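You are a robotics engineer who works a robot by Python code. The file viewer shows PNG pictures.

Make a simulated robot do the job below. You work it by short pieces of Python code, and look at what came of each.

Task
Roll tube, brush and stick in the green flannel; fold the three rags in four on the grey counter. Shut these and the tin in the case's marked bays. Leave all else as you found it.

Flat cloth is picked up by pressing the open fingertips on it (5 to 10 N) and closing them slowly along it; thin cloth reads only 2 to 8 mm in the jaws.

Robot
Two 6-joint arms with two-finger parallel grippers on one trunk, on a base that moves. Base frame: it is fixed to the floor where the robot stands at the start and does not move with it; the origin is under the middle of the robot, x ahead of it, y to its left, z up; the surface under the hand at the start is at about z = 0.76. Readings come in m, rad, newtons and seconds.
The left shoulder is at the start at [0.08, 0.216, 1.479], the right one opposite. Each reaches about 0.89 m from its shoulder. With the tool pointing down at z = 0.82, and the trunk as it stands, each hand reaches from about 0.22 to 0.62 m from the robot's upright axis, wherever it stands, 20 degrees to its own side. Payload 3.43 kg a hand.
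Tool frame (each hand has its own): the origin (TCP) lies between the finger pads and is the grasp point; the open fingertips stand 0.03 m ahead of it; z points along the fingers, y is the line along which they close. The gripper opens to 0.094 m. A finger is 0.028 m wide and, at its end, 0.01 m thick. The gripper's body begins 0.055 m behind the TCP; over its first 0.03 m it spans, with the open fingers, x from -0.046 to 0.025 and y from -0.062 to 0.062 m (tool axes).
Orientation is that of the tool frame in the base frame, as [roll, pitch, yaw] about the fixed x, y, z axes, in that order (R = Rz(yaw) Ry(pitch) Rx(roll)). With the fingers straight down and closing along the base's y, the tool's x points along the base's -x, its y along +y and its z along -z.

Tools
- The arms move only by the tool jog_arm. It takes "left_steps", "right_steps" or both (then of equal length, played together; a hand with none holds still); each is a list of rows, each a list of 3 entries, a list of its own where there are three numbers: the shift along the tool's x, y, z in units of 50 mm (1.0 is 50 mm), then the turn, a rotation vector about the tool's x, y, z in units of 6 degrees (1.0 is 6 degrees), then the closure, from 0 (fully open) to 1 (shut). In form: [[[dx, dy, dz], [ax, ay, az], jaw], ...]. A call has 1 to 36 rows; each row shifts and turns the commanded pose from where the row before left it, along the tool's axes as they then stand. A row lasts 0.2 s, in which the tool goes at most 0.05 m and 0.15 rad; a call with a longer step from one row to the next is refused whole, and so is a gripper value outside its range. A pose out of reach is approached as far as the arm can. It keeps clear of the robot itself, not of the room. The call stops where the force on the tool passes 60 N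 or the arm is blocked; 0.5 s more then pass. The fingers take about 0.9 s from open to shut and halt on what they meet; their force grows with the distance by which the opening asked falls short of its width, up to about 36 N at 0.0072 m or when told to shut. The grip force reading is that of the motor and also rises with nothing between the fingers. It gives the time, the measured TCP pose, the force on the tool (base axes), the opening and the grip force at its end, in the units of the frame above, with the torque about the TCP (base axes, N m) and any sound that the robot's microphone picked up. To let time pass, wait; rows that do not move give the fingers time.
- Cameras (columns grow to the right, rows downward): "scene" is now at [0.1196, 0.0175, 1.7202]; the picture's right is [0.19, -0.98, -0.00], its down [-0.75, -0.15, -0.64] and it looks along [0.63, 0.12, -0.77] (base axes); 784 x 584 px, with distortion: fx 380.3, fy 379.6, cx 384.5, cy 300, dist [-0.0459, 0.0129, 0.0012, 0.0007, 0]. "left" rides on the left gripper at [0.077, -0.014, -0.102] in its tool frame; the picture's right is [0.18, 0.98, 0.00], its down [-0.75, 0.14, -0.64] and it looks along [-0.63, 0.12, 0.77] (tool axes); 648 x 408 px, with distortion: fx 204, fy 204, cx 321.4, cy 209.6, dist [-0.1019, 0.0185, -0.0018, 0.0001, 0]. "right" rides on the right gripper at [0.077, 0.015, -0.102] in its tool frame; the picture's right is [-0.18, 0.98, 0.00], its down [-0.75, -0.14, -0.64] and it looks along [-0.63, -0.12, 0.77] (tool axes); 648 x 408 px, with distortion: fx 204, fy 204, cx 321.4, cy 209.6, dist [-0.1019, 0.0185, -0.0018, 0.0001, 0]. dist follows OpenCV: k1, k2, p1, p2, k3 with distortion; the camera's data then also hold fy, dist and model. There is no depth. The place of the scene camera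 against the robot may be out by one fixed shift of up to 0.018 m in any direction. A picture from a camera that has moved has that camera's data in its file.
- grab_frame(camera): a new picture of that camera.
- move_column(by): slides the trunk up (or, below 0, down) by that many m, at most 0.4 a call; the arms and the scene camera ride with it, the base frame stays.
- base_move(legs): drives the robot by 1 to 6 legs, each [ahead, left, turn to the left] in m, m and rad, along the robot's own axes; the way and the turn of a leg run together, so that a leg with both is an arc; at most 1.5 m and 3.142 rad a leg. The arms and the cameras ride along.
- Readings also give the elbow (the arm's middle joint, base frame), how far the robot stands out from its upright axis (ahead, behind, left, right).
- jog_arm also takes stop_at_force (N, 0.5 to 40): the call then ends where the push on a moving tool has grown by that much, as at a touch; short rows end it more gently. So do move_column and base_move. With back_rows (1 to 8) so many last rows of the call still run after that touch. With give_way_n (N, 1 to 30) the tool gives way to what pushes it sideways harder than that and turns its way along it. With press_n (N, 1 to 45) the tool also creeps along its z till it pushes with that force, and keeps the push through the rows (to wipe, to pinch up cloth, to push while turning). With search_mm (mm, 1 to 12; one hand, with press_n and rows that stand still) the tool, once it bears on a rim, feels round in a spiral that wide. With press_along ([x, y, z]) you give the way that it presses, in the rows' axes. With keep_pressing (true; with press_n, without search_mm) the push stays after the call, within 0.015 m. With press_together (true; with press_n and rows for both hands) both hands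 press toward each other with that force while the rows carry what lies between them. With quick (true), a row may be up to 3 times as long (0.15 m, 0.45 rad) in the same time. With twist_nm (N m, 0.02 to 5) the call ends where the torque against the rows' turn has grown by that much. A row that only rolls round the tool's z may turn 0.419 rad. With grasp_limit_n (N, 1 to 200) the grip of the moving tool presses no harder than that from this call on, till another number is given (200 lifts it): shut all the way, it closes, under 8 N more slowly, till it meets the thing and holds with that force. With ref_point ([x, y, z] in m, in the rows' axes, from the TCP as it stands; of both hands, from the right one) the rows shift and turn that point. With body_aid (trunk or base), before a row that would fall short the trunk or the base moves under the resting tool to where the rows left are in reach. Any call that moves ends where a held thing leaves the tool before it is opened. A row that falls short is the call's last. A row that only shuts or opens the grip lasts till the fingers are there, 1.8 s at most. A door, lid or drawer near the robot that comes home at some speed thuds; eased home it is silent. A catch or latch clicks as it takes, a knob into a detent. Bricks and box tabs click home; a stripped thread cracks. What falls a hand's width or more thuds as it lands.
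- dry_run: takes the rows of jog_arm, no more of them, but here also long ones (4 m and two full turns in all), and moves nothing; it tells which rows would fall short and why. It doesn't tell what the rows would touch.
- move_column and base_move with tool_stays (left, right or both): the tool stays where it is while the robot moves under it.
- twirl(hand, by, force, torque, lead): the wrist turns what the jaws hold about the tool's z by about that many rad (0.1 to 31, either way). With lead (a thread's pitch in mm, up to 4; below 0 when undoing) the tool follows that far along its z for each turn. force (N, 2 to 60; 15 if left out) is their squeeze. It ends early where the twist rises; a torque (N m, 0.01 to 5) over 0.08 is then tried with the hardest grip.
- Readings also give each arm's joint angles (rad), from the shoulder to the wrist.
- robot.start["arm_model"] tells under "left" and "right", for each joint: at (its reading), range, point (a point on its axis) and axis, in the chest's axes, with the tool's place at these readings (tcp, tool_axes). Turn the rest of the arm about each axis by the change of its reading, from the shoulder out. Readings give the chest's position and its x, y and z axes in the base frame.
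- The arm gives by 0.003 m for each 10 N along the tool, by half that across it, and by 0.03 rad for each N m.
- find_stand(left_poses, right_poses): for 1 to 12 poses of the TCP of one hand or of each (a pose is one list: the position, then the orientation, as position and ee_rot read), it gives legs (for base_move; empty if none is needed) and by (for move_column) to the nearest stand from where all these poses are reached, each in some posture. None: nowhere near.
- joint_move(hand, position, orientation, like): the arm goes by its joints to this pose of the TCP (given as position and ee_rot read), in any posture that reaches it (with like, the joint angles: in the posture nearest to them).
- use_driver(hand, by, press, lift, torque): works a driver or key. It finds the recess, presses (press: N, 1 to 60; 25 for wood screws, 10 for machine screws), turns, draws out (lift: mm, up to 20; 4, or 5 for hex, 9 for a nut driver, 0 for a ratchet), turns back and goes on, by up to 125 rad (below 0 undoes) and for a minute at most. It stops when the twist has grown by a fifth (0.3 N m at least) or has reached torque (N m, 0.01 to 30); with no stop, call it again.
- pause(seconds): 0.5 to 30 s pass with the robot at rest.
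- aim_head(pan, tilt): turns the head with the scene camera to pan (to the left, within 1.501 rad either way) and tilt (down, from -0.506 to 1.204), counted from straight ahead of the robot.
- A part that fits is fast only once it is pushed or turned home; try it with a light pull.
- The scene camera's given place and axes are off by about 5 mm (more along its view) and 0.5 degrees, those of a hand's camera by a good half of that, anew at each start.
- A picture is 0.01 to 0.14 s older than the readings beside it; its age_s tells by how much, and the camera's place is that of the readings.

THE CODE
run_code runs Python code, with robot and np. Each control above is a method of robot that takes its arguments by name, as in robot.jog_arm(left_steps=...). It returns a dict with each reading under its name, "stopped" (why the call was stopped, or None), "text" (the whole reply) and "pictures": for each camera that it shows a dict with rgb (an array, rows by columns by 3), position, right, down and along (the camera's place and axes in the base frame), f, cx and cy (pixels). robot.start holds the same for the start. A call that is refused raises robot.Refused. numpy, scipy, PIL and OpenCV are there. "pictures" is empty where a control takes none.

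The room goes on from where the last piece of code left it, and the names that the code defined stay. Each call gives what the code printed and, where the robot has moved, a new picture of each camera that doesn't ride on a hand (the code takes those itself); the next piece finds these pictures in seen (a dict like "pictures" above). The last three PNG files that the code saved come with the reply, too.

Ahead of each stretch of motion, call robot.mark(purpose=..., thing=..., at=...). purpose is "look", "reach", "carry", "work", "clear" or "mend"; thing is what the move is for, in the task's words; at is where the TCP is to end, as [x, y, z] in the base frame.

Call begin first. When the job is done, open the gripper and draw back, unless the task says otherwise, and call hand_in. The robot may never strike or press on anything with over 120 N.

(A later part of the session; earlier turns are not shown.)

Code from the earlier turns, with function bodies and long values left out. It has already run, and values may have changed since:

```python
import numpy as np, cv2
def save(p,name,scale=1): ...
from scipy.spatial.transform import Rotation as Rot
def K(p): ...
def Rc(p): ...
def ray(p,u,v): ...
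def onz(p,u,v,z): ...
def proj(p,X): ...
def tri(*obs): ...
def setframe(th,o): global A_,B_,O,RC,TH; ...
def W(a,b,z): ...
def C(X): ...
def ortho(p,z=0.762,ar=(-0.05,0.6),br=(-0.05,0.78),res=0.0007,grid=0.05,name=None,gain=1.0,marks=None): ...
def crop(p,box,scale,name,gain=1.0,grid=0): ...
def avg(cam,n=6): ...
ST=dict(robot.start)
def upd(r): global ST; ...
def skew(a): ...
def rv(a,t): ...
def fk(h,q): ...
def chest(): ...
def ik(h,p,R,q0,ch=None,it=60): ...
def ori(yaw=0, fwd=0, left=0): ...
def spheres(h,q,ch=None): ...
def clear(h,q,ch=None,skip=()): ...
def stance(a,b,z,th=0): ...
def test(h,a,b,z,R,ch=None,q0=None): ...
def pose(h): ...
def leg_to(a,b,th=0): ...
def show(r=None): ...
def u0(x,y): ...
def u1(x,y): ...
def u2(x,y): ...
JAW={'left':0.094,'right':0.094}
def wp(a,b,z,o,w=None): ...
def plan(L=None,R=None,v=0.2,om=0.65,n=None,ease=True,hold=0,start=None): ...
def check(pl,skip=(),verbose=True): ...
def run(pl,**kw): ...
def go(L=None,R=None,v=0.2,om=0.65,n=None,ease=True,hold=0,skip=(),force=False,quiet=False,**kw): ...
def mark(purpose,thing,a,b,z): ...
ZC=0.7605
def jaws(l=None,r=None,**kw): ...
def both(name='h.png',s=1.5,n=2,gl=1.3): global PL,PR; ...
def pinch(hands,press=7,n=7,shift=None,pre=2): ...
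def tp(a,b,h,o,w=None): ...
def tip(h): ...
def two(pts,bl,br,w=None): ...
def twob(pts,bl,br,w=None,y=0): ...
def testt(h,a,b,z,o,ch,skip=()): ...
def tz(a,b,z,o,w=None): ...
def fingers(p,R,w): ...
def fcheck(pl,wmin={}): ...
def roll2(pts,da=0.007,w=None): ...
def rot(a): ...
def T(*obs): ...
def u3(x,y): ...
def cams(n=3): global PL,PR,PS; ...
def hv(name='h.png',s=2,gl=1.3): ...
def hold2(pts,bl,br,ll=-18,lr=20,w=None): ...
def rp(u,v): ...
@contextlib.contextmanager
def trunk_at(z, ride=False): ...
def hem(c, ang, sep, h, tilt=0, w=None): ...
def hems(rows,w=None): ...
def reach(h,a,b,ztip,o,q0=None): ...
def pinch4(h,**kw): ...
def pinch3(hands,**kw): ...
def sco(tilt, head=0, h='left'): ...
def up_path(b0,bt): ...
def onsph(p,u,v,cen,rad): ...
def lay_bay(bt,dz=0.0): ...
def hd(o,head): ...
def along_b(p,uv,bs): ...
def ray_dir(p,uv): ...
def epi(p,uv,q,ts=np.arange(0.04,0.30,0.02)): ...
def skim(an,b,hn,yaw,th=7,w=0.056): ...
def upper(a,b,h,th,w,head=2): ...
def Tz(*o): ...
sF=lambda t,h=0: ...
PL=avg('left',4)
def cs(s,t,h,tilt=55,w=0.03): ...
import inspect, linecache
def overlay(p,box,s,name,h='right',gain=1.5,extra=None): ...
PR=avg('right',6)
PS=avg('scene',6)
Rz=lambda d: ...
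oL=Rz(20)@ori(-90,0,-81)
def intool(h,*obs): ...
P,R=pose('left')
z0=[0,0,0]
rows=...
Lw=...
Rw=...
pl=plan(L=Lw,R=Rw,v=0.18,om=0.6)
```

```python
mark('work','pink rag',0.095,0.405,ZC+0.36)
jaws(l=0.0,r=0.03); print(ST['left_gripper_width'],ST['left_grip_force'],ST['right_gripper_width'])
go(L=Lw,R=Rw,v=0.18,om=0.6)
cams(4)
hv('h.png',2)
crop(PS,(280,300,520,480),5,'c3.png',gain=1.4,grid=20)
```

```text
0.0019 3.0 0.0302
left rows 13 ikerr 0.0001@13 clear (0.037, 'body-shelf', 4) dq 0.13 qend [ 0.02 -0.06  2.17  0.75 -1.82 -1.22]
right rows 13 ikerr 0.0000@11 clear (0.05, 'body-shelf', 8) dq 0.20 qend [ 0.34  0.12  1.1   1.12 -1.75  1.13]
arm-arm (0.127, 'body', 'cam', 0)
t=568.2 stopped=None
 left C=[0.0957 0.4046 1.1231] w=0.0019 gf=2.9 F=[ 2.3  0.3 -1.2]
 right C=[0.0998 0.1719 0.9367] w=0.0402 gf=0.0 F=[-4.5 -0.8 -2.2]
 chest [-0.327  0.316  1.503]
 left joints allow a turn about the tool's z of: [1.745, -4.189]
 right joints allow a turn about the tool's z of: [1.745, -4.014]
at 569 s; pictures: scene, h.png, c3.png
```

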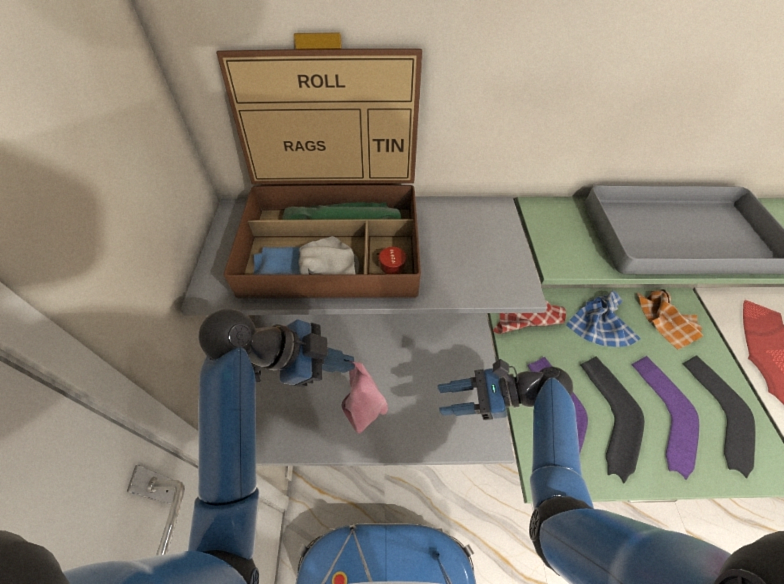

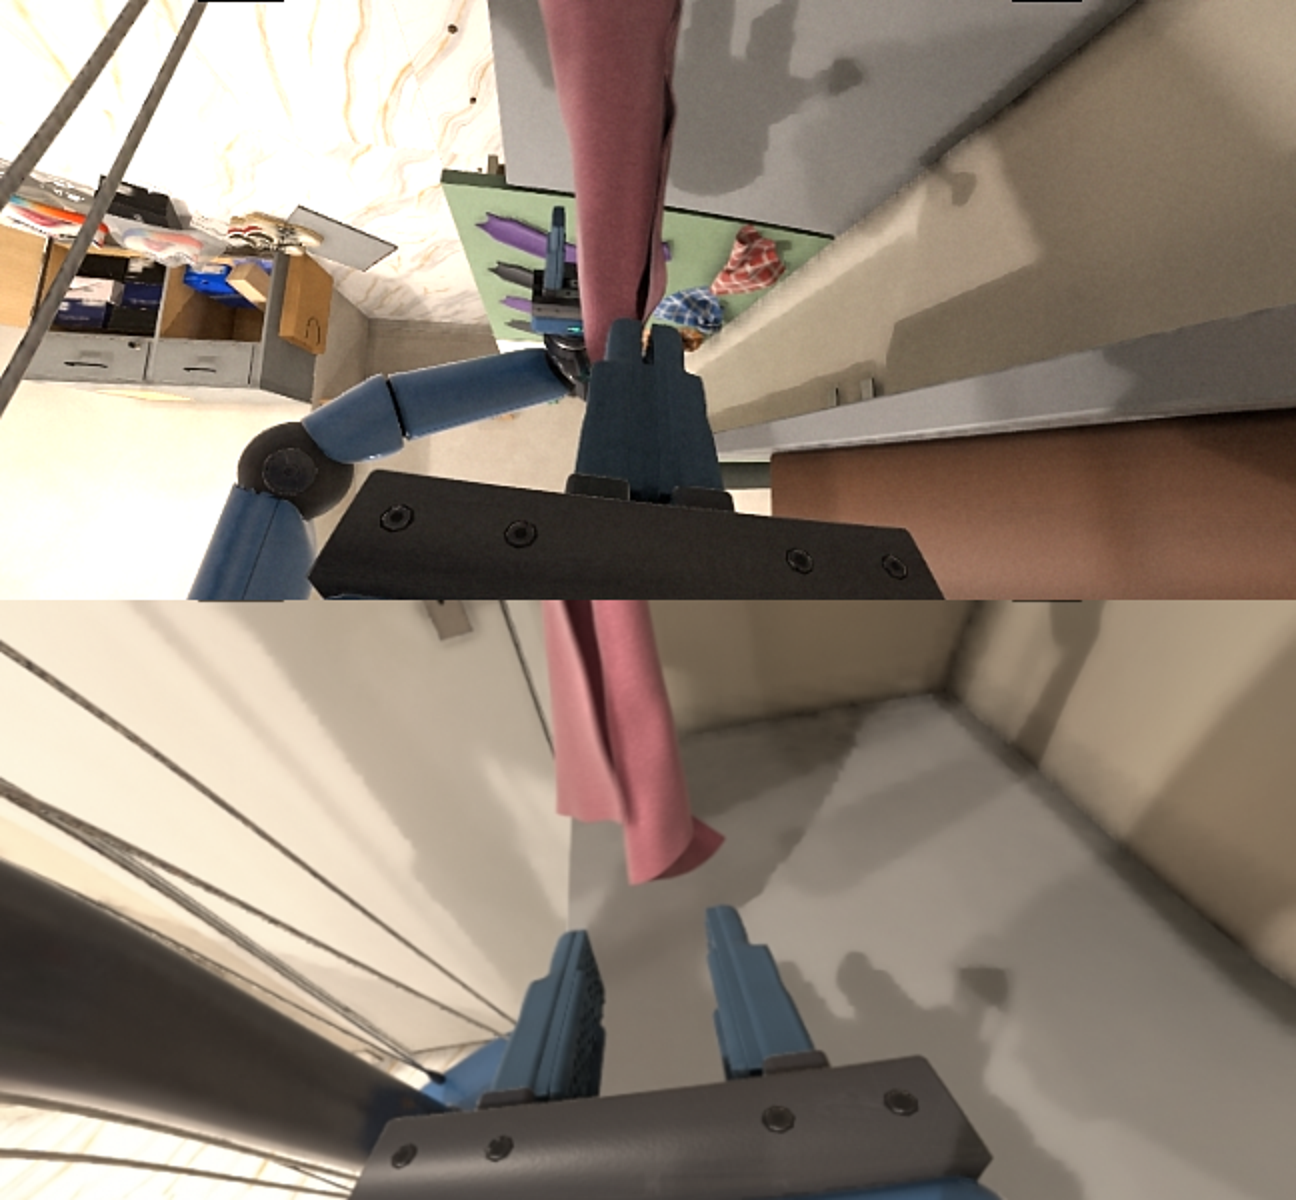

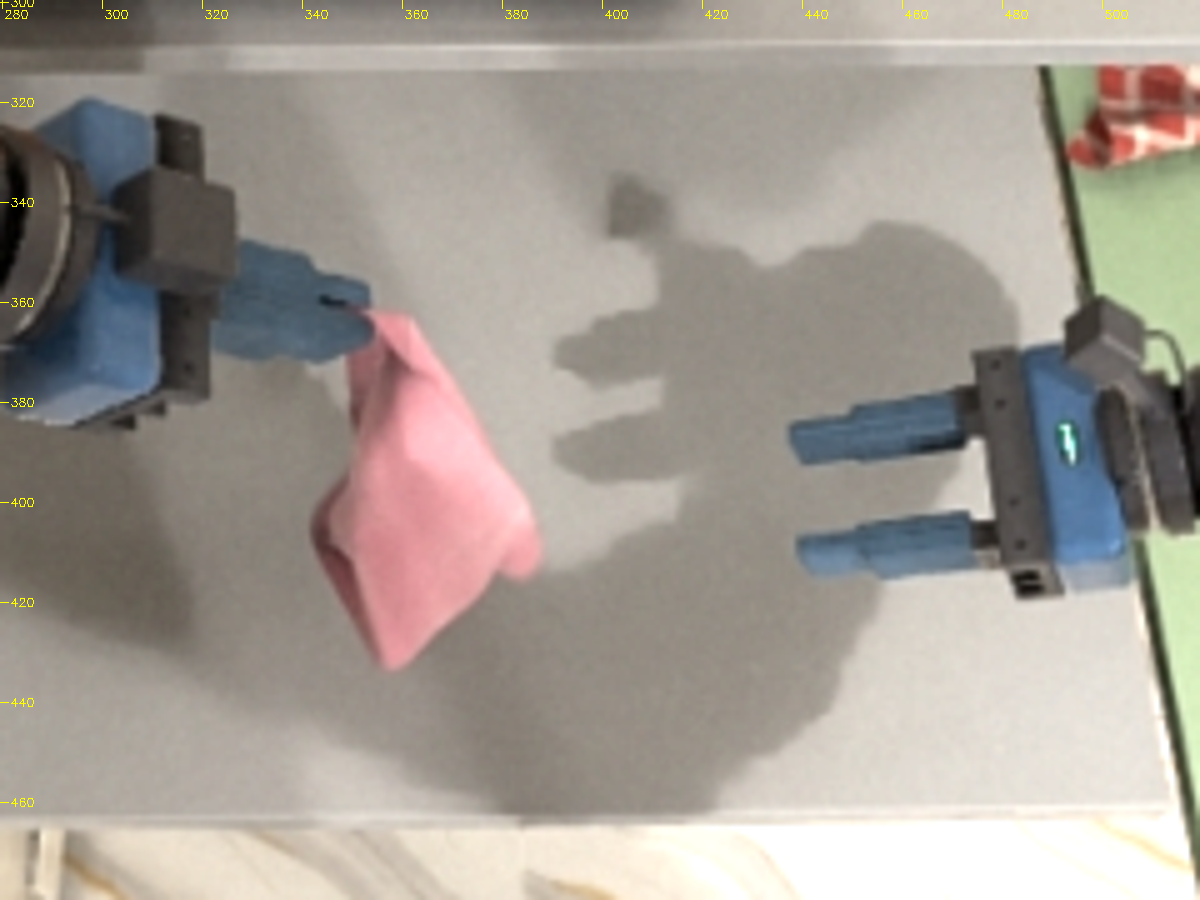

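```python
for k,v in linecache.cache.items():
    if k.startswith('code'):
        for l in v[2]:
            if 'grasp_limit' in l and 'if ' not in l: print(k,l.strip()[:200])
PR=avg('right',8);PS=avg('scene',8);PL=avg('left',8)
crop(PR,(250,0,390,160),7,'c.png',gain=1.4,grid=10)
crop(PL,(240,0,380,200),5.5,'c2.png',gain=1.6,grid=10)
crop(PS,(325,345,405,445),10,'c3.png',gain=1.3,grid=10)
```

```text
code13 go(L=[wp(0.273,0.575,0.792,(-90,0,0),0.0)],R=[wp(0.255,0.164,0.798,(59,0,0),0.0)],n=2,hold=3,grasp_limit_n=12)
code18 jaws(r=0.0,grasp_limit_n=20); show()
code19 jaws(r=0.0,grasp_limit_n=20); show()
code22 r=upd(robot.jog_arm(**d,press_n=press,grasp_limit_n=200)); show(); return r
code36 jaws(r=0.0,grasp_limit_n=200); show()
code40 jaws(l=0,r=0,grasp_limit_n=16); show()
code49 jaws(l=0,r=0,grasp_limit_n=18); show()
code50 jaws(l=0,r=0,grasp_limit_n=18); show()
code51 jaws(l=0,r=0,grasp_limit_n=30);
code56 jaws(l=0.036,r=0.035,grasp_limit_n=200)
at 571 s; pictures: c.png, c2.png, c3.png
```

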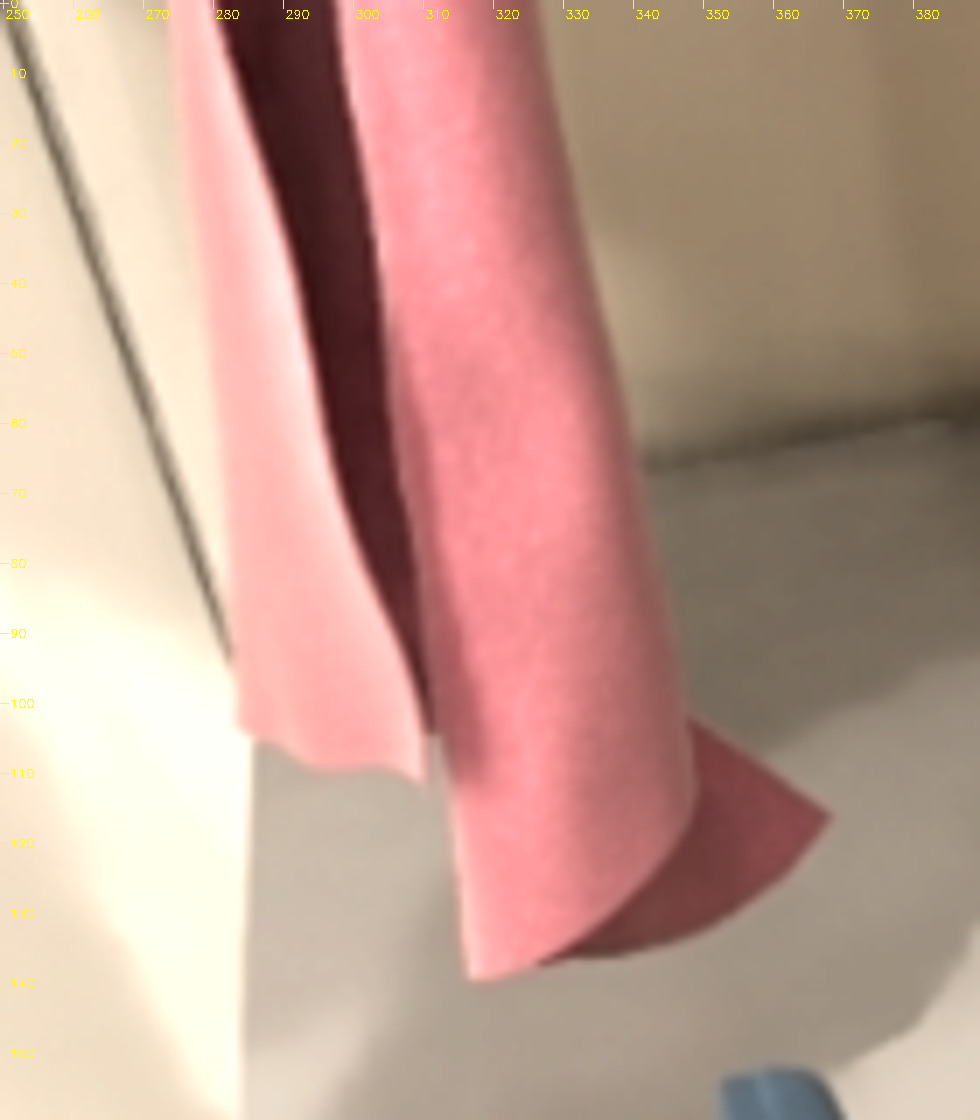

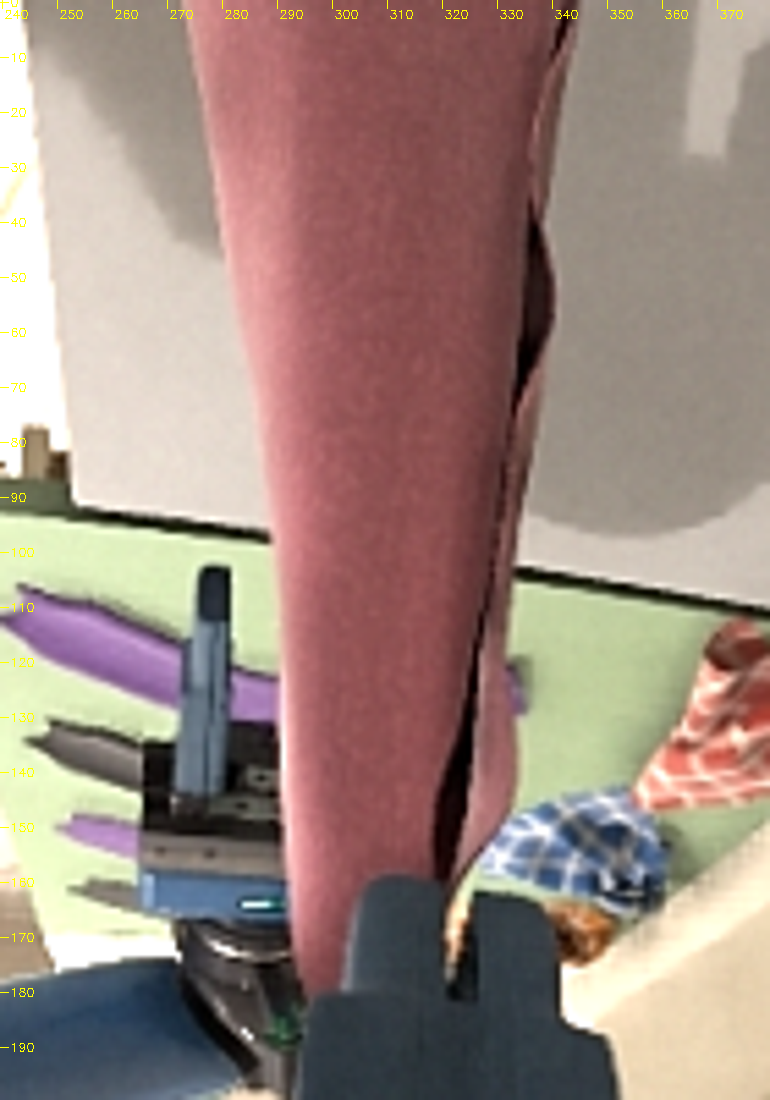

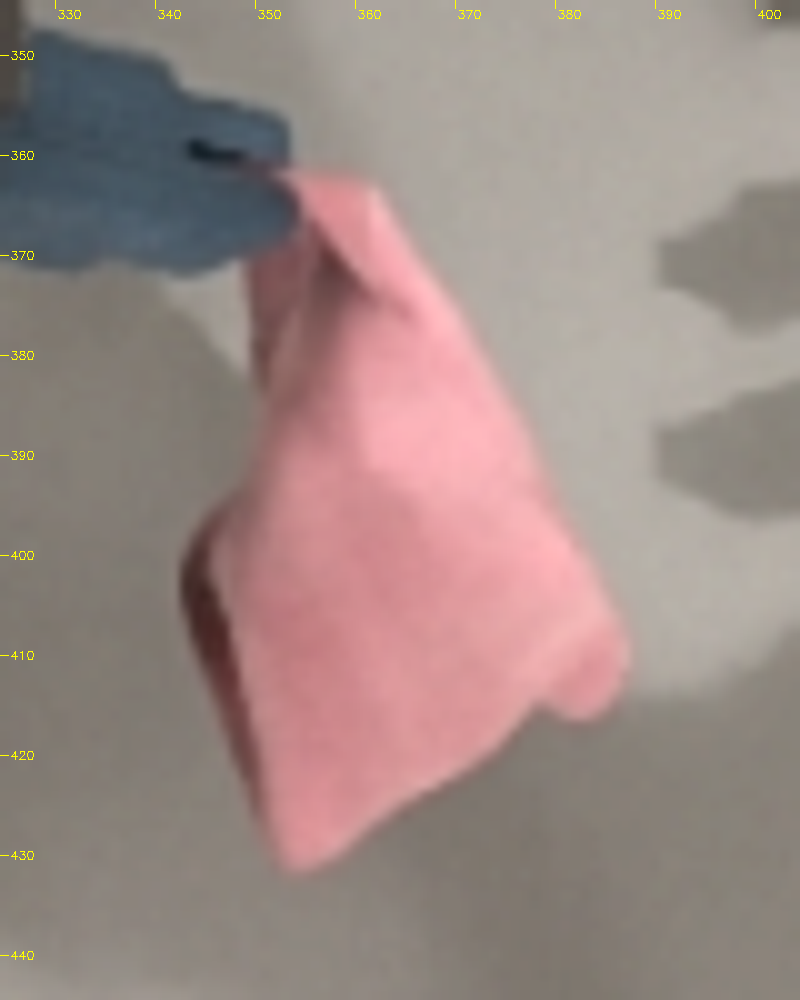

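```python
def epb(p,uv,q,bs):
    o,d=ray(p,*uv); oc=C(o); dc=RC.T@d
    for b in bs:
        X=o+d*(b-oc[1])/dc[1]
        print(round(b,3),(C(X)-[0,0,ZC]).round(3),'dist to L tip %.3f'%np.linalg.norm(C(X)-[0,0,ZC]-tip('left')),[proj(x,X)[0].round(0) for x in q])
for uv in[(368,116),(317,139),(310,111),(284,104),(348,112)]:
    print(uv); epb(PR,uv,[PS,PL],np.arange(0.30,0.45,0.02))
```

```text
(368, 116)
0.3 [0.154 0.3   0.135] dist to L tip 0.228 [array([392., 381.]), array([343.,  56.])]
0.32 [0.158 0.32  0.12 ] dist to L tip 0.236 [array([383., 382.]), array([351.,  35.])]
0.34 [0.162 0.34  0.105] dist to L tip 0.247 [array([375., 383.]), array([359.,  14.])]
0.36 [0.166 0.36  0.09 ] dist to L tip 0.260 [array([367., 384.]), array([368., -11.])]
0.38 [0.17  0.38  0.075] dist to L tip 0.274 [array([359., 384.]), array([379., -39.])]
0.4 [0.174 0.4   0.06 ] dist to L tip 0.290 [array([352., 385.]), array([391., -74.])]
0.42 [0.178 0.42  0.045] dist to L tip 0.307 [array([345., 386.]), array([ 409., -124.])]
0.44 [0.182 0.44  0.03 ] dist to L tip 0.326 [array([338., 387.]), array([ 437., -214.])]
(317, 139)
0.3 [0.092 0.3   0.116] dist to L tip 0.240 [array([392., 409.]), array([300.,  35.])]
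0.32 [0.09  0.32  0.099] dist to L tip 0.250 [array([383., 412.]), array([301.,  11.])]
0.34 [0.088 0.34  0.082] dist to L tip 0.263 [array([375., 416.]), array([302., -16.])]
0.36 [0.085 0.36  0.065] dist to L tip 0.277 [array([367., 419.]), array([304., -47.])]
0.38 [0.083 0.38  0.048] dist to L tip 0.293 [array([359., 422.]), array([305., -87.])]
0.4 [0.081 0.4   0.031] dist to L tip 0.311 [array([351., 425.]), array([ 305., -148.])]
0.42 [0.079 0.42  0.014] dist to L tip 0.329 [array([344., 428.]), array([ 305., -263.])]
0.44 [ 0.077  0.44  -0.003] dist to L tip 0.349 [array([336., 431.]), array([-10000., -10000.])]
(310, 111)
0.3 [0.092 0.3   0.155] dist to L tip 0.204 [array([392., 403.]), array([299.,  58.])]
0.32 [0.09  0.32  0.142] dist to L tip 0.209 [array([383., 406.]), array([300.,  36.])]
0.34 [0.088 0.34  0.129] dist to L tip 0.217 [array([374., 409.]), array([301.,  12.])]
0.36 [0.085 0.36  0.116] dist to L tip 0.227 [array([366., 412.]), array([303., -15.])]
0.38 [0.083 0.38  0.103] dist to L tip 0.239 [array([357., 415.]), array([304., -48.])]
0.4 [0.081 0.4   0.09 ] dist to L tip 0.252 [array([349., 417.]), array([305., -91.])]
0.42 [0.079 0.42  0.077] dist to L tip 0.267 [array([341., 420.]), array([ 306., -161.])]
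0.44 [0.077 0.44  0.064] dist to L tip 0.283 [array([333., 423.]), array([ 306., -311.])]
(284, 104)
0.3 [0.068 0.3   0.169] dist to L tip 0.194 [array([392., 411.]), array([280.,  63.])]
0.32 [0.063 0.32  0.157] dist to L tip 0.198 [array([383., 415.]), array([278.,  42.])]
0.34 [0.059 0.34  0.146] dist to L tip 0.204 [array([374., 419.]), array([275.,  18.])]
0.36 [0.054 0.36  0.134] dist to L tip 0.213 [array([365., 423.]), array([272., -10.])]
0.38 [0.049 0.38  0.122] dist to L tip 0.224 [array([356., 427.]), array([268., -44.])]
0.4 [0.045 0.4   0.111] dist to L tip 0.237 [array([348., 430.]), array([263., -91.])]
0.42 [0.04  0.42  0.099] dist to L tip 0.251 [array([339., 434.]), array([ 252., -171.])]
0.44 [0.035 0.44  0.087] dist to L tip 0.267 [array([331., 437.]), array([-10000., -10000.])]
(348, 112)
0.3 [0.132 0.3   0.145] dist to L tip 0.215 [array([392., 388.]), array([328.,  58.])]
0.32 [0.134 0.32  0.131] dist to L tip 0.222 [array([383., 390.]), array([334.,  37.])]
0.34 [0.136 0.34  0.117] dist to L tip 0.231 [array([375., 391.]), array([340.,  15.])]
0.36 [0.137 0.36  0.103] dist to L tip 0.242 [array([367., 393.]), array([347., -10.])]
0.38 [0.139 0.38  0.089] dist to L tip 0.255 [array([359., 394.]), array([355., -39.])]
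0.4 [0.141 0.4   0.075] dist to L tip 0.269 [array([351., 395.]), array([364., -76.])]
0.42 [0.143 0.42  0.061] dist to L tip 0.285 [array([343., 397.]), array([ 377., -130.])]
0.44 [0.145 0.44  0.046] dist to L tip 0.302 [array([336., 398.]), array([ 398., -228.])]
at 571 s; pictures: none, as the robot has not moved
```

```python
P,R=pose('left')
oL2=R@Rot.from_euler('z',50,degrees=True).as_matrix()
mark('reach','pink rag',0.07,0.235,ZC+0.15)
go(L=[tp(0.095,0.385,0.345,oL2)],R=[tp(0.075,0.25,0.145,Rz(-10)@ori(-90,0,72),0.036)],v=0.14,om=0.55)
cams(6)
crop(PR,(220,0,420,200),5.5,'c.png',gain=1.4,grid=10)
crop(PL,(200,0,420,200),5,'c2.png',gain=1.6,grid=10)
crop(PS,(325,345,445,445),10,'c3.png',gain=1.3,grid=10)
```

```text
left rows 9 ikerr 0.0001@7 clear (0.061, 'cam-shelf', 9) dq 0.11 qend [ 0.02 -0.06  2.19  0.76 -1.84 -2.08]
right rows 9 ikerr 0.0001@1 clear (0.075, 'cam-shelf', 0) dq 0.03 qend [ 0.25 -0.06  1.22  1.25 -1.51  1.16]
arm-arm (0.291, 'body', 'cam', 9)
t=572.9 stopped=None
 left C=[0.089  0.4049 1.1276] w=0.0019 gf=2.2 F=[0.9 0.7 0.4]
 right C=[0.0691 0.222  0.9147] w=0.0372 gf=0.0 F=[-2.8 -1.6 -1.9]
 chest [-0.328  0.316  1.503]
 left joints allow a turn about the tool's z of: [0.873, -5.061]
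 right joints allow a turn about the tool's z of: [1.745, -4.014]
at 574 s; pictures: scene, c.png, c2.png, c3.png
```

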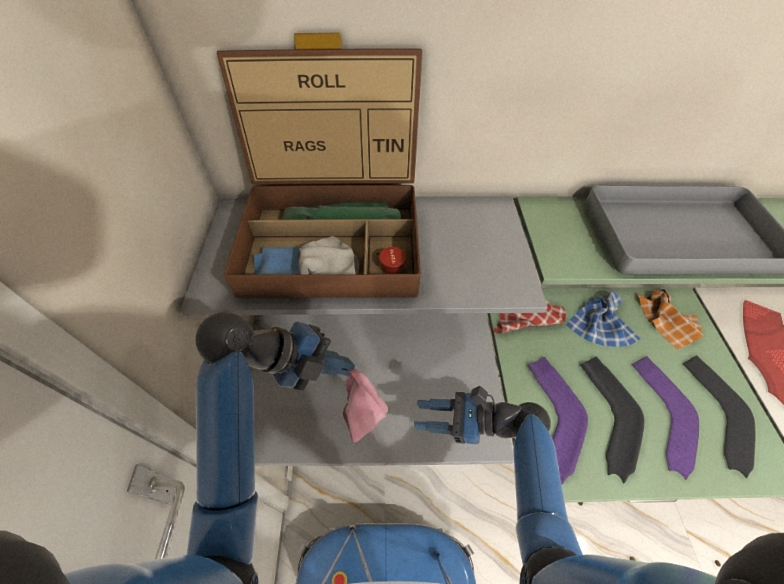

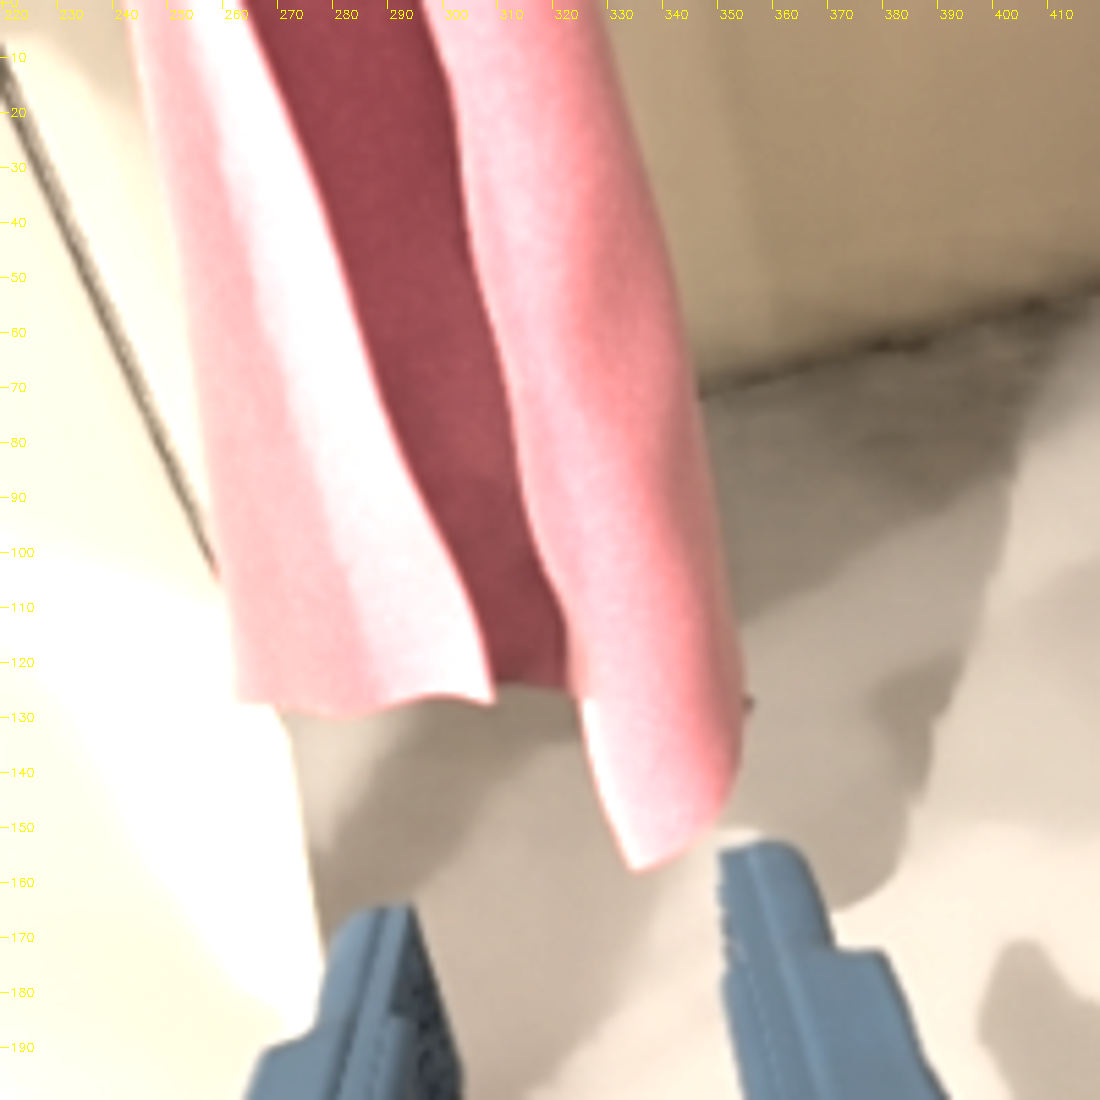

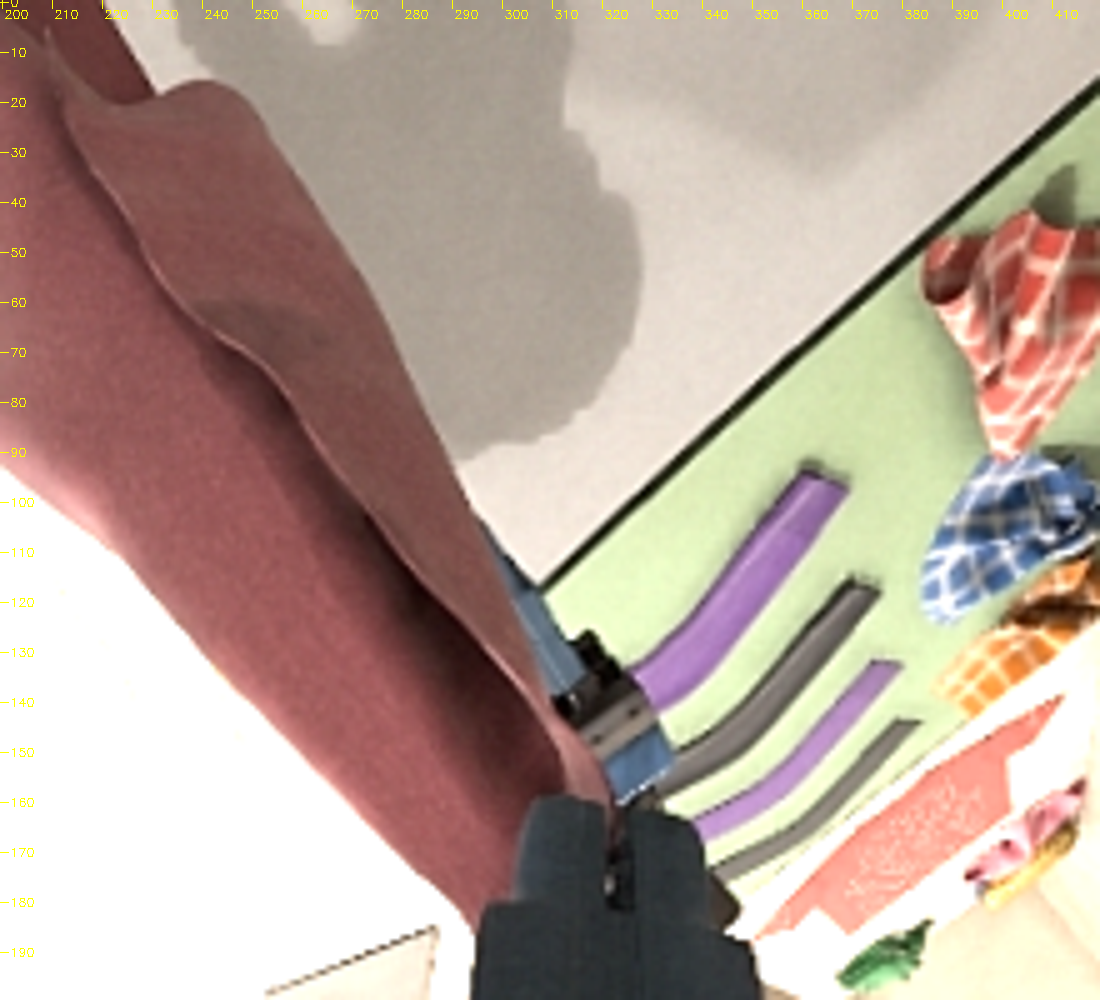

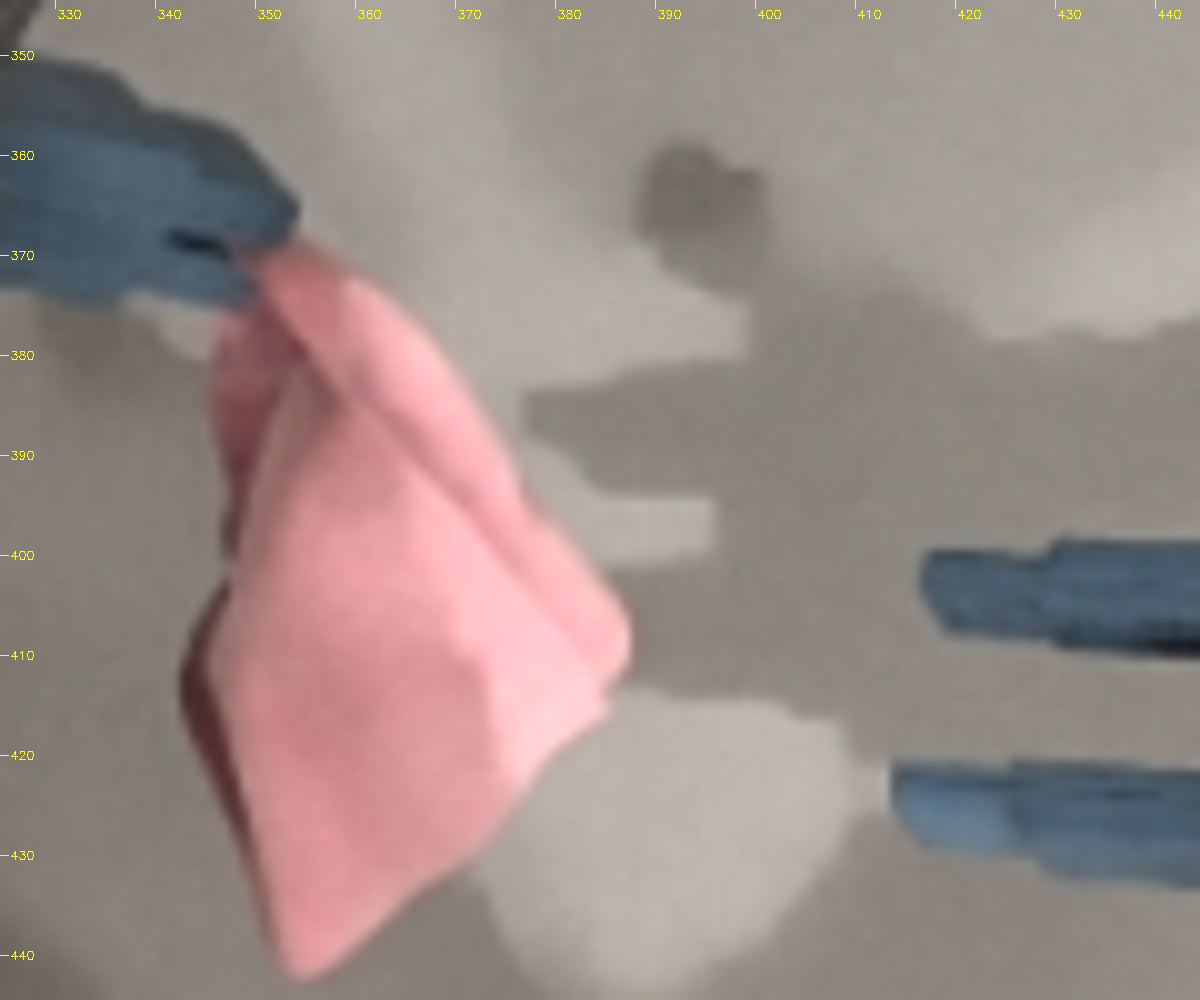

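```python
for a,b in[((309.5,127.5),(385.5,415.5)),((287,128),(376,423)),((262,127),(355,442)),((335,158),(387,409))]:
    print(T((PR,*a),(PS,*b)),intool('right',(PR,*a),(PS,*b))[0])
epb(PR,(303,103),[PS],np.arange(0.30,0.37,0.01))
epb(PR,(290,75),[PS],np.arange(0.30,0.37,0.01))
epb(PR,(322,110),[PS],np.arange(0.30,0.37,0.01))
print(tip('left'))
```

```text
(array([0.074, 0.316, 0.14 ]), [0.0048, 0.0048]) [ 0.0156 -0.0119  0.0927]
(array([0.055, 0.336, 0.135]), [0.0015, 0.0015]) [ 0.0158 -0.0339  0.1106]
(array([0.02 , 0.383, 0.115]), [0.0033, 0.0033]) [ 0.0098 -0.076   0.155 ]
(array([0.097, 0.311, 0.1  ]), [0.0008, 0.0008]) [-0.023   0.0119  0.1048]
0.3 [0.077 0.3   0.176] dist to L tip 0.190 [array([392., 406.])]
0.31 [0.078 0.31  0.17 ] dist to L tip 0.191 [array([388., 407.])]
0.32 [0.078 0.32  0.165] dist to L tip 0.192 [array([383., 407.])]
0.33 [0.079 0.33  0.16 ] dist to L tip 0.194 [array([379., 408.])]
0.34 [0.079 0.34  0.154] dist to L tip 0.197 [array([374., 409.])]
0.35 [0.079 0.35  0.149] dist to L tip 0.200 [array([370., 409.])]
0.36 [0.08  0.36  0.143] dist to L tip 0.204 [array([365., 410.])]
0.37 [0.08  0.37  0.138] dist to L tip 0.208 [array([361., 411.])]
0.3 [0.074 0.3   0.198] dist to L tip 0.171 [array([393., 404.])]
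0.31 [0.074 0.31  0.194] dist to L tip 0.170 [array([388., 405.])]
0.32 [0.074 0.32  0.19 ] dist to L tip 0.169 [array([383., 405.])]
0.33 [0.074 0.33  0.186] dist to L tip 0.169 [array([378., 406.])]
0.34 [0.074 0.34  0.182] dist to L tip 0.170 [array([374., 406.])]
0.35 [0.075 0.35  0.178] dist to L tip 0.172 [array([369., 407.])]
0.36 [0.075 0.36  0.174] dist to L tip 0.174 [array([365., 407.])]
0.37 [0.075 0.37  0.17 ] dist to L tip 0.176 [array([360., 408.])]
0.3 [0.091 0.3   0.166] dist to L tip 0.199 [array([392., 402.])]
0.31 [0.092 0.31  0.159] dist to L tip 0.200 [array([388., 402.])]
0.32 [0.093 0.32  0.153] dist to L tip 0.203 [array([383., 403.])]
0.33 [0.095 0.33  0.147] dist to L tip 0.206 [array([379., 403.])]
0.34 [0.096 0.34  0.141] dist to L tip 0.209 [array([374., 403.])]
0.35 [0.097 0.35  0.135] dist to L tip 0.213 [array([370., 404.])]
0.36 [0.098 0.36  0.129] dist to L tip 0.218 [array([366., 404.])]
0.37 [0.1   0.37  0.123] dist to L tip 0.223 [array([362., 405.])]
[0.0942 0.3851 0.3452]
at 574 s; pictures: none, as the robot has not moved
```

```python
oL3=Rz(-30)@oL2
oR=Rz(10)@ori(-90,0,76)
mark('reach','pink rag',0.05,0.26,ZC+0.163)
go(L=[tp(0.088,0.385,0.345,oL3)],R=[tp(0.047,0.288,0.158,oR,0.032)],v=0.12,om=0.5)
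cams(6)
overlay(PR,(220,40,420,240),5.5,'c.png',gain=1.2)
crop(PS,(325,345,445,465),9,'c3.png',gain=1.2,grid=10)
```

```text
left rows 7 ikerr 0.0452@7 clear (0.001, 'cam-cfront', 7) dq 0.06 qend [ 0.02  0.14  1.96  0.89 -2.01 -2.43]
right rows 7 ikerr 0.0001@1 clear (0.113, 'cam-shelf', 7) dq 0.04 qend [ 0.11  0.08  1.05  1.22 -1.72  1.07]
arm-arm (0.261, 'body', 'cam', 7)
left rows 7 ikerr 0.0452@7 clear (0.001, 'cam-cfront', 7) dq 0.06 qend [ 0.02  0.14  1.96  0.89 -2.01 -2.43]
right rows 7 ikerr 0.0001@1 clear (0.113, 'cam-shelf', 7) dq 0.04 qend [ 0.11  0.08  1.05  1.22 -1.72  1.07]
arm-arm (0.261, 'body', 'cam', 7)
Traceback (most recent call last):
  File "code267", line 4, in <module>
    go(L=[tp(0.088,0.385,0.345,oL3)],R=[tp(0.047,0.288,0.158,oR,0.032)],v=0.12,om=0.5)
    ~~^^^^^^^^^^^^^^^^^^^^^^^^^^^^^^^^^^^^^^^^^^^^^^^^^^^^^^^^^^^^^^^^^^^^^^^^^^^^^^^^
  File "code10", line 71, in go
    check(pl,skip); raise Exception('plan not clear')
                    ^^^^^^^^^^^^^^^^^^^^^^^^^^^^^^^^^
Exception: plan not clear
at 574 s; pictures: none, as the robot has not moved
```

```python
Ry_=lambda d: RC@Rot.from_euler('y',-d,degrees=True).as_matrix()@RC.T
for a,rz,f,roll in[(0.06,0,0,0),(0.05,0,5,0),(0.07,-12,0,0),(0.08,-25,12,0),(0.07,-25,18,0),(0.07,-30,22,0),(0.06,-20,15,0)]:
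    o_=Ry_(f)@Rz(rz)@oL2
    pl=plan(L=[tp(a,0.385,0.345,o_)])
    print(a,rz,f,(RC.T@o_[:,1]).round(2),(RC.T@o_[:,2]).round(2)); check(pl)
for hd in(15,25,35):
    pl=plan(R=[tp(0.04,0.33,0.15,Rz(hd)@ori(-90,0,76))]); print(hd); check(pl)
```

```text
0.06 0 0 [ 0.63 -0.5   0.59] [ 0.17 -0.66 -0.73]
left rows 2 ikerr 0.0000@0 clear (0.062, 'cam-shelf', 0) dq 0.05 qend [ 0.03 -0.15  2.29  0.76 -1.84 -2.08]
arm-arm (0.29, 'body', 'cam', 1)
0.05 0 5 [ 0.58 -0.5   0.65] [ 0.23 -0.66 -0.72]
left rows 3 ikerr 0.0000@0 clear (0.062, 'cam-shelf', 0) dq 0.06 qend [ 0.03 -0.23  2.34  0.75 -1.76 -2.16]
arm-arm (0.29, 'body', 'cam', 1)
0.07 -12 0 [ 0.52 -0.62  0.59] [ 0.02 -0.68 -0.73]
left rows 3 ikerr 0.0000@0 clear (0.057, 'cam-shelf', 3) dq 0.05 qend [ 0.04 -0.03  2.17  0.83 -1.98 -2.22]
arm-arm (0.291, 'body', 'cam', 1)
0.08 -25 12 [ 0.23 -0.72  0.65] [ 0.03 -0.67 -0.74]
left rows 5 ikerr 0.0001@5 clear (0.048, 'cam-cfront', 5) dq 0.12 qend [ 0.03 -0.01  2.15  0.82 -1.98 -2.53]
arm-arm (0.29, 'body', 'cam', 3)
0.07 -25 18 [ 0.16 -0.72  0.68] [ 0.1  -0.67 -0.74]
left rows 6 ikerr 0.0001@1 clear (0.061, 'cam-shelf', 1) dq 0.11 qend [ 0.03 -0.08  2.22  0.79 -1.91 -2.61]
arm-arm (0.289, 'body', 'cam', 2)
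0.07 -30 22 [ 0.06 -0.75  0.66] [ 0.1  -0.65 -0.75]
left rows 6 ikerr 0.0001@1 clear (0.061, 'cam-shelf', 1) dq 0.14 qend [ 0.02 -0.08  2.23  0.77 -1.91 -2.71]
arm-arm (0.288, 'body', 'cam', 3)
0.06 -20 15 [ 0.26 -0.69  0.68] [ 0.12 -0.68 -0.73]
left rows 5 ikerr 0.0001@1 clear (0.062, 'cam-shelf', 0) dq 0.12 qend [ 0.04 -0.13  2.26  0.8  -1.88 -2.52]
arm-arm (0.29, 'body', 'cam', 2)
15
right rows 5 ikerr 0.0000@3 clear (0.115, 'cam-shelf', 5) dq 0.08 qend [-0.02  0.13  0.96  1.24 -1.66  1.04]
arm-arm (0.231, 'body', 'cam', 5)
25
right rows 6 ikerr 0.0000@4 clear (0.101, 'fore-shelf', 6) dq 0.11 qend [-0.06  0.27  0.76  1.16 -1.75  0.94]
arm-arm (0.225, 'body', 'cam', 6)
35
right rows 8 ikerr 0.0001@6 clear (0.07, 'fore-shelf', 8) dq 0.16 qend [-0.1   0.47  0.41  1.05 -1.79  0.76]
arm-arm (0.219, 'body', 'cam', 8)
at 574 s; pictures: none, as the robot has not moved
```

```python
oL3=Ry_(11)@Rz(-20)@oL2
oR=Rz(22)@ori(-90,0,76)
mark('reach','pink rag',0.068,0.256,ZC+0.165)
go(L=[tp(0.07,0.385,0.345,oL3)],R=[tp(0.057,0.283,0.158,oR,0.032)],v=0.12,om=0.5)
cams(6)
overlay(PR,(220,40,420,240),5.5,'c.png',gain=1.2)
crop(PS,(325,345,445,465),9,'c3.png',gain=1.2,grid=10)
```

```text
left rows 7 ikerr 0.0001@6 clear (0.06, 'cam-shelf', 2) dq 0.07 qend [ 0.04 -0.06  2.2   0.81 -1.93 -2.46]
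right rows 7 ikerr 0.0000@5 clear (0.087, 'cam-shelf', 7) dq 0.09 qend [ 0.08  0.27  0.79  1.12 -1.83  0.94]
arm-arm (0.261, 'body', 'cam', 7)
t=575.4 stopped=None
 left C=[0.0689 0.4055 1.1269] w=0.0019 gf=2.8 F=[0.2 0.7 0.6]
 right C=[0.0679 0.2559 0.9252] w=0.0312 gf=0.1 F=[-5.1  0.1 -3.2]
 chest [-0.327  0.317  1.503]
 left joints allow a turn about the tool's z of: [0.524, -5.411]
 right joints allow a turn about the tool's z of: [1.92, -3.84]
at 576 s; pictures: scene, c.png, c3.png
```

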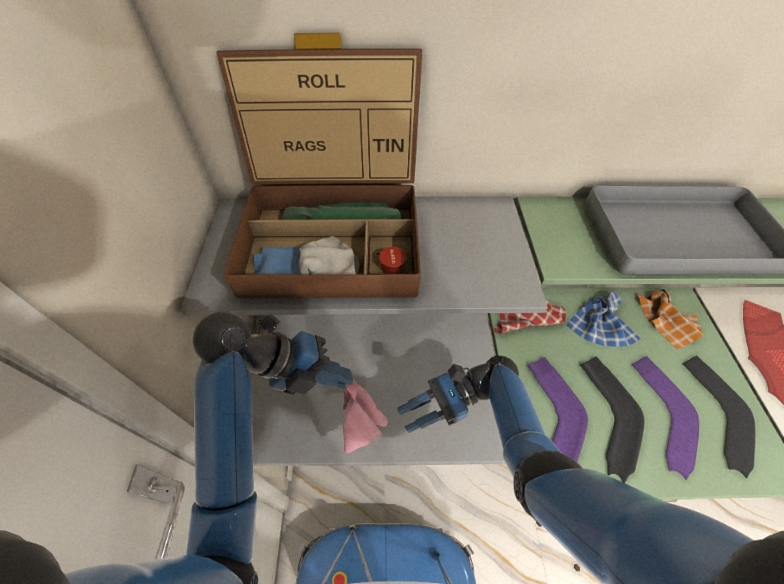

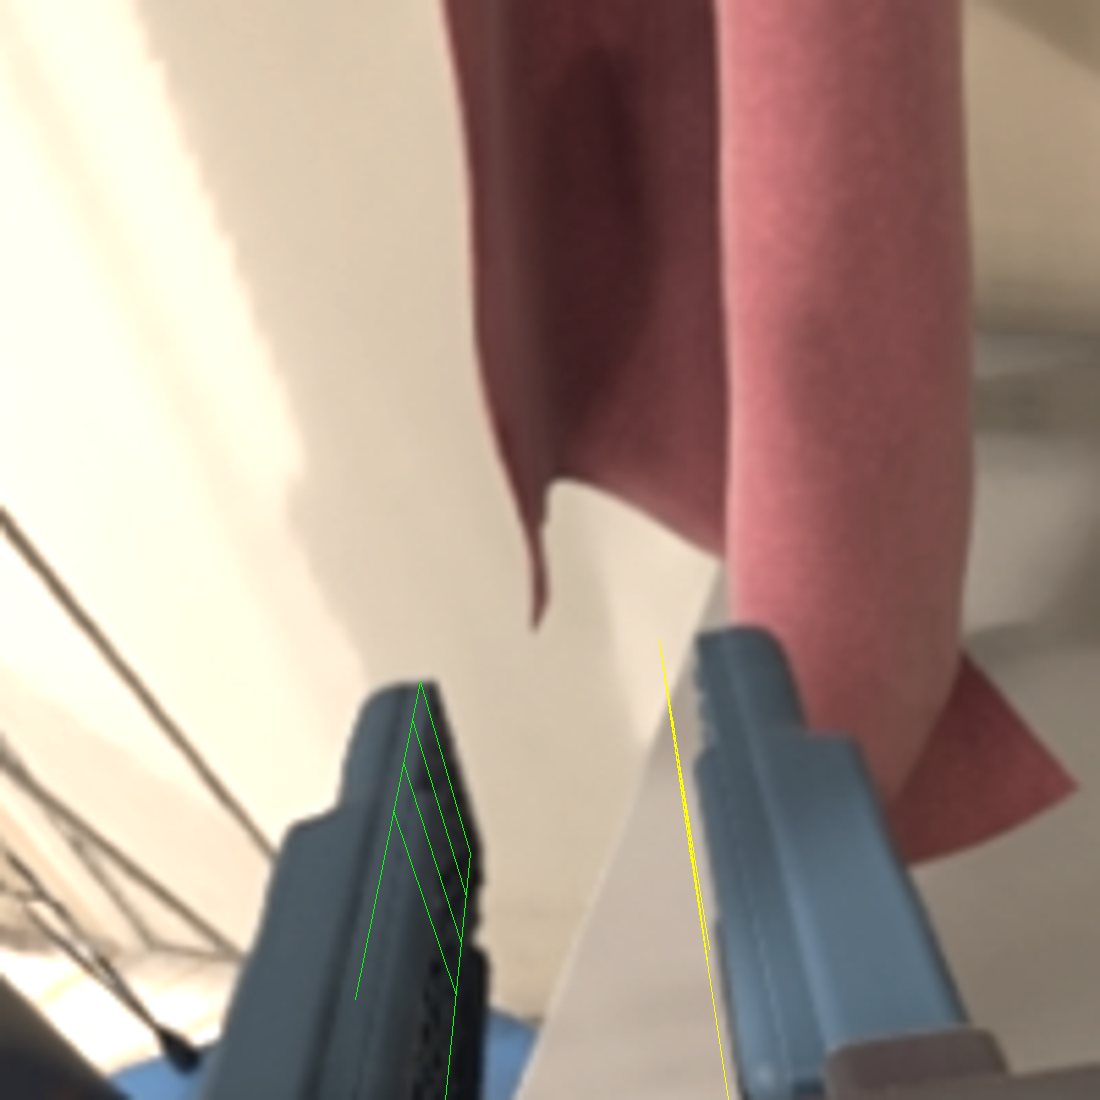

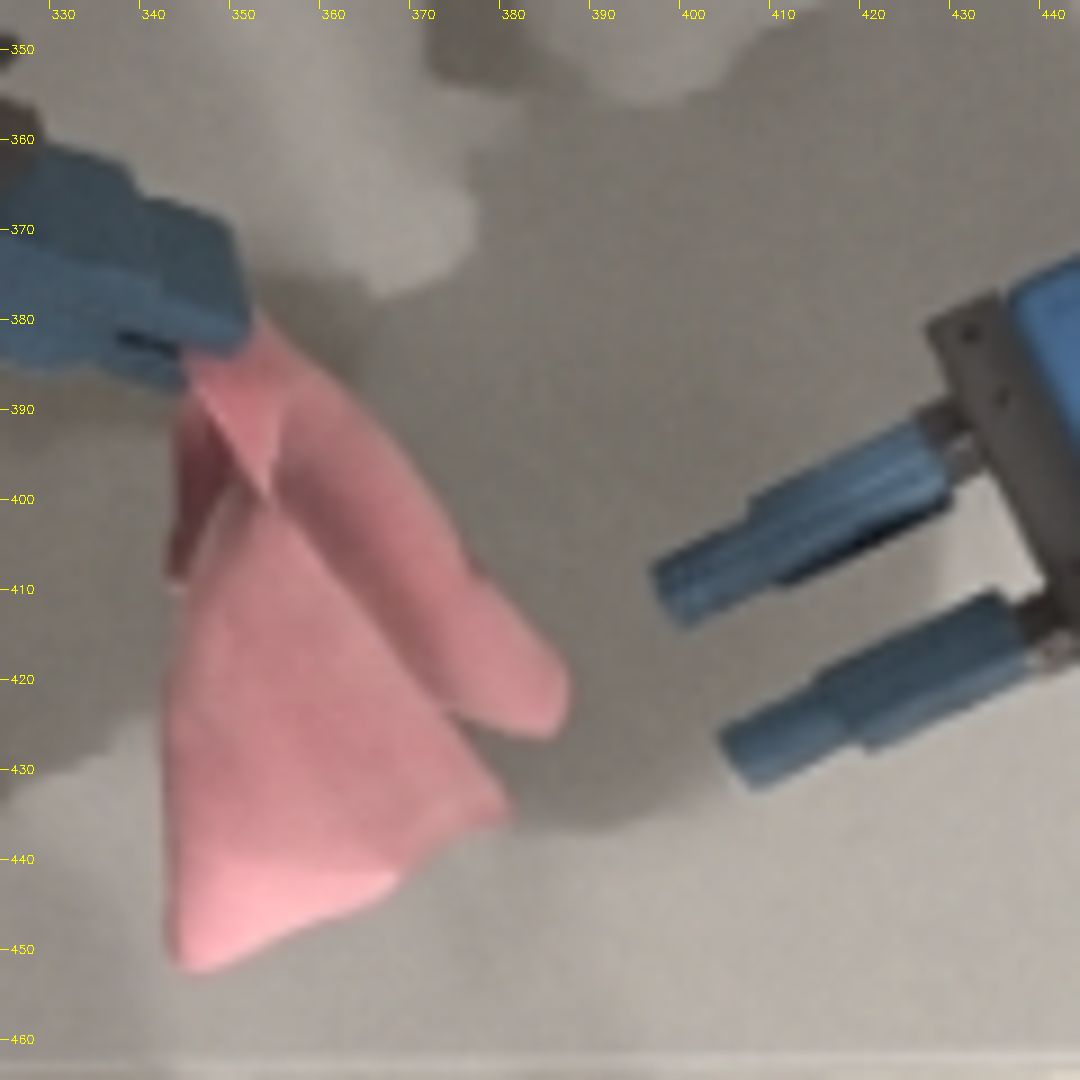

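```python
print(intool('right',(PR,317,154.5),(PS,381,435)))
print(intool('right',(PR,321,127),(PS,345,452)))
print(intool('right',(PR,319,140),(PS,372,440)))
print(intool('right',(PR,365,170),(PS,387,423)))
epb(PR,(313,128),[PS],np.arange(0.31,0.36,0.01))
epb(PR,(307,100),[PS],np.arange(0.31,0.36,0.01))
P,R=pose('right')
for X in [(0,-.02,.03),(0,.02,.03)]: print(proj(PS,P+R@np.array(X)).round(0))
```

```text
(array([-0.0082, -0.009 ,  0.0844]), array([0.03 , 0.327, 0.137]), [0.0039, 0.0039])
(array([-0.0102, -0.0066,  0.1716]), array([0.001, 0.406, 0.114]), [0.0053, 0.0053])
(array([-0.0032, -0.0087,  0.1063]), array([0.022, 0.348, 0.136]), [0.0067, 0.0067])
(array([-0.0248,  0.0242,  0.0643]), array([0.069, 0.317, 0.125]), [0.0137, 0.0137])
0.31 [0.045 0.31  0.18 ] dist to L tip 0.182 [array([388., 420.])]
0.32 [0.04  0.32  0.174] dist to L tip 0.185 [array([383., 424.])]
0.33 [0.035 0.33  0.167] dist to L tip 0.189 [array([378., 427.])]
0.34 [0.029 0.34  0.16 ] dist to L tip 0.194 [array([374., 430.])]
0.35 [0.024 0.35  0.153] dist to L tip 0.200 [array([369., 434.])]
0.31 [0.046 0.31  0.202] dist to L tip 0.163 [array([388., 416.])]
0.32 [0.041 0.32  0.197] dist to L tip 0.164 [array([383., 420.])]
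0.33 [0.035 0.33  0.192] dist to L tip 0.166 [array([378., 423.])]
0.34 [0.03  0.34  0.187] dist to L tip 0.169 [array([373., 426.])]
0.35 [0.025 0.35  0.182] dist to L tip 0.172 [array([369., 430.])]
[[404. 427.]]
[[397. 410.]]
at 576 s; pictures: none, as the robot has not moved
```

```python
P,R=pose('right')
P1=P+R@np.array([0.0,-0.0095,0.042]); P2=P+R@np.array([0.001,-0.0095,0.071])
mark('reach','pink rag',*C(P2))
go(R=[(P1,R,0.027),(P2,R,0.026)],v=0.1,quiet=True)
cams(6)
overlay(PR,(250,100,400,250),7,'c.png',gain=1.4)
overlay(PS,(340,385,430,465),11,'c3.png',gain=1.3)
```

```text
at 578 s; pictures: scene, c.png, c3.png
```

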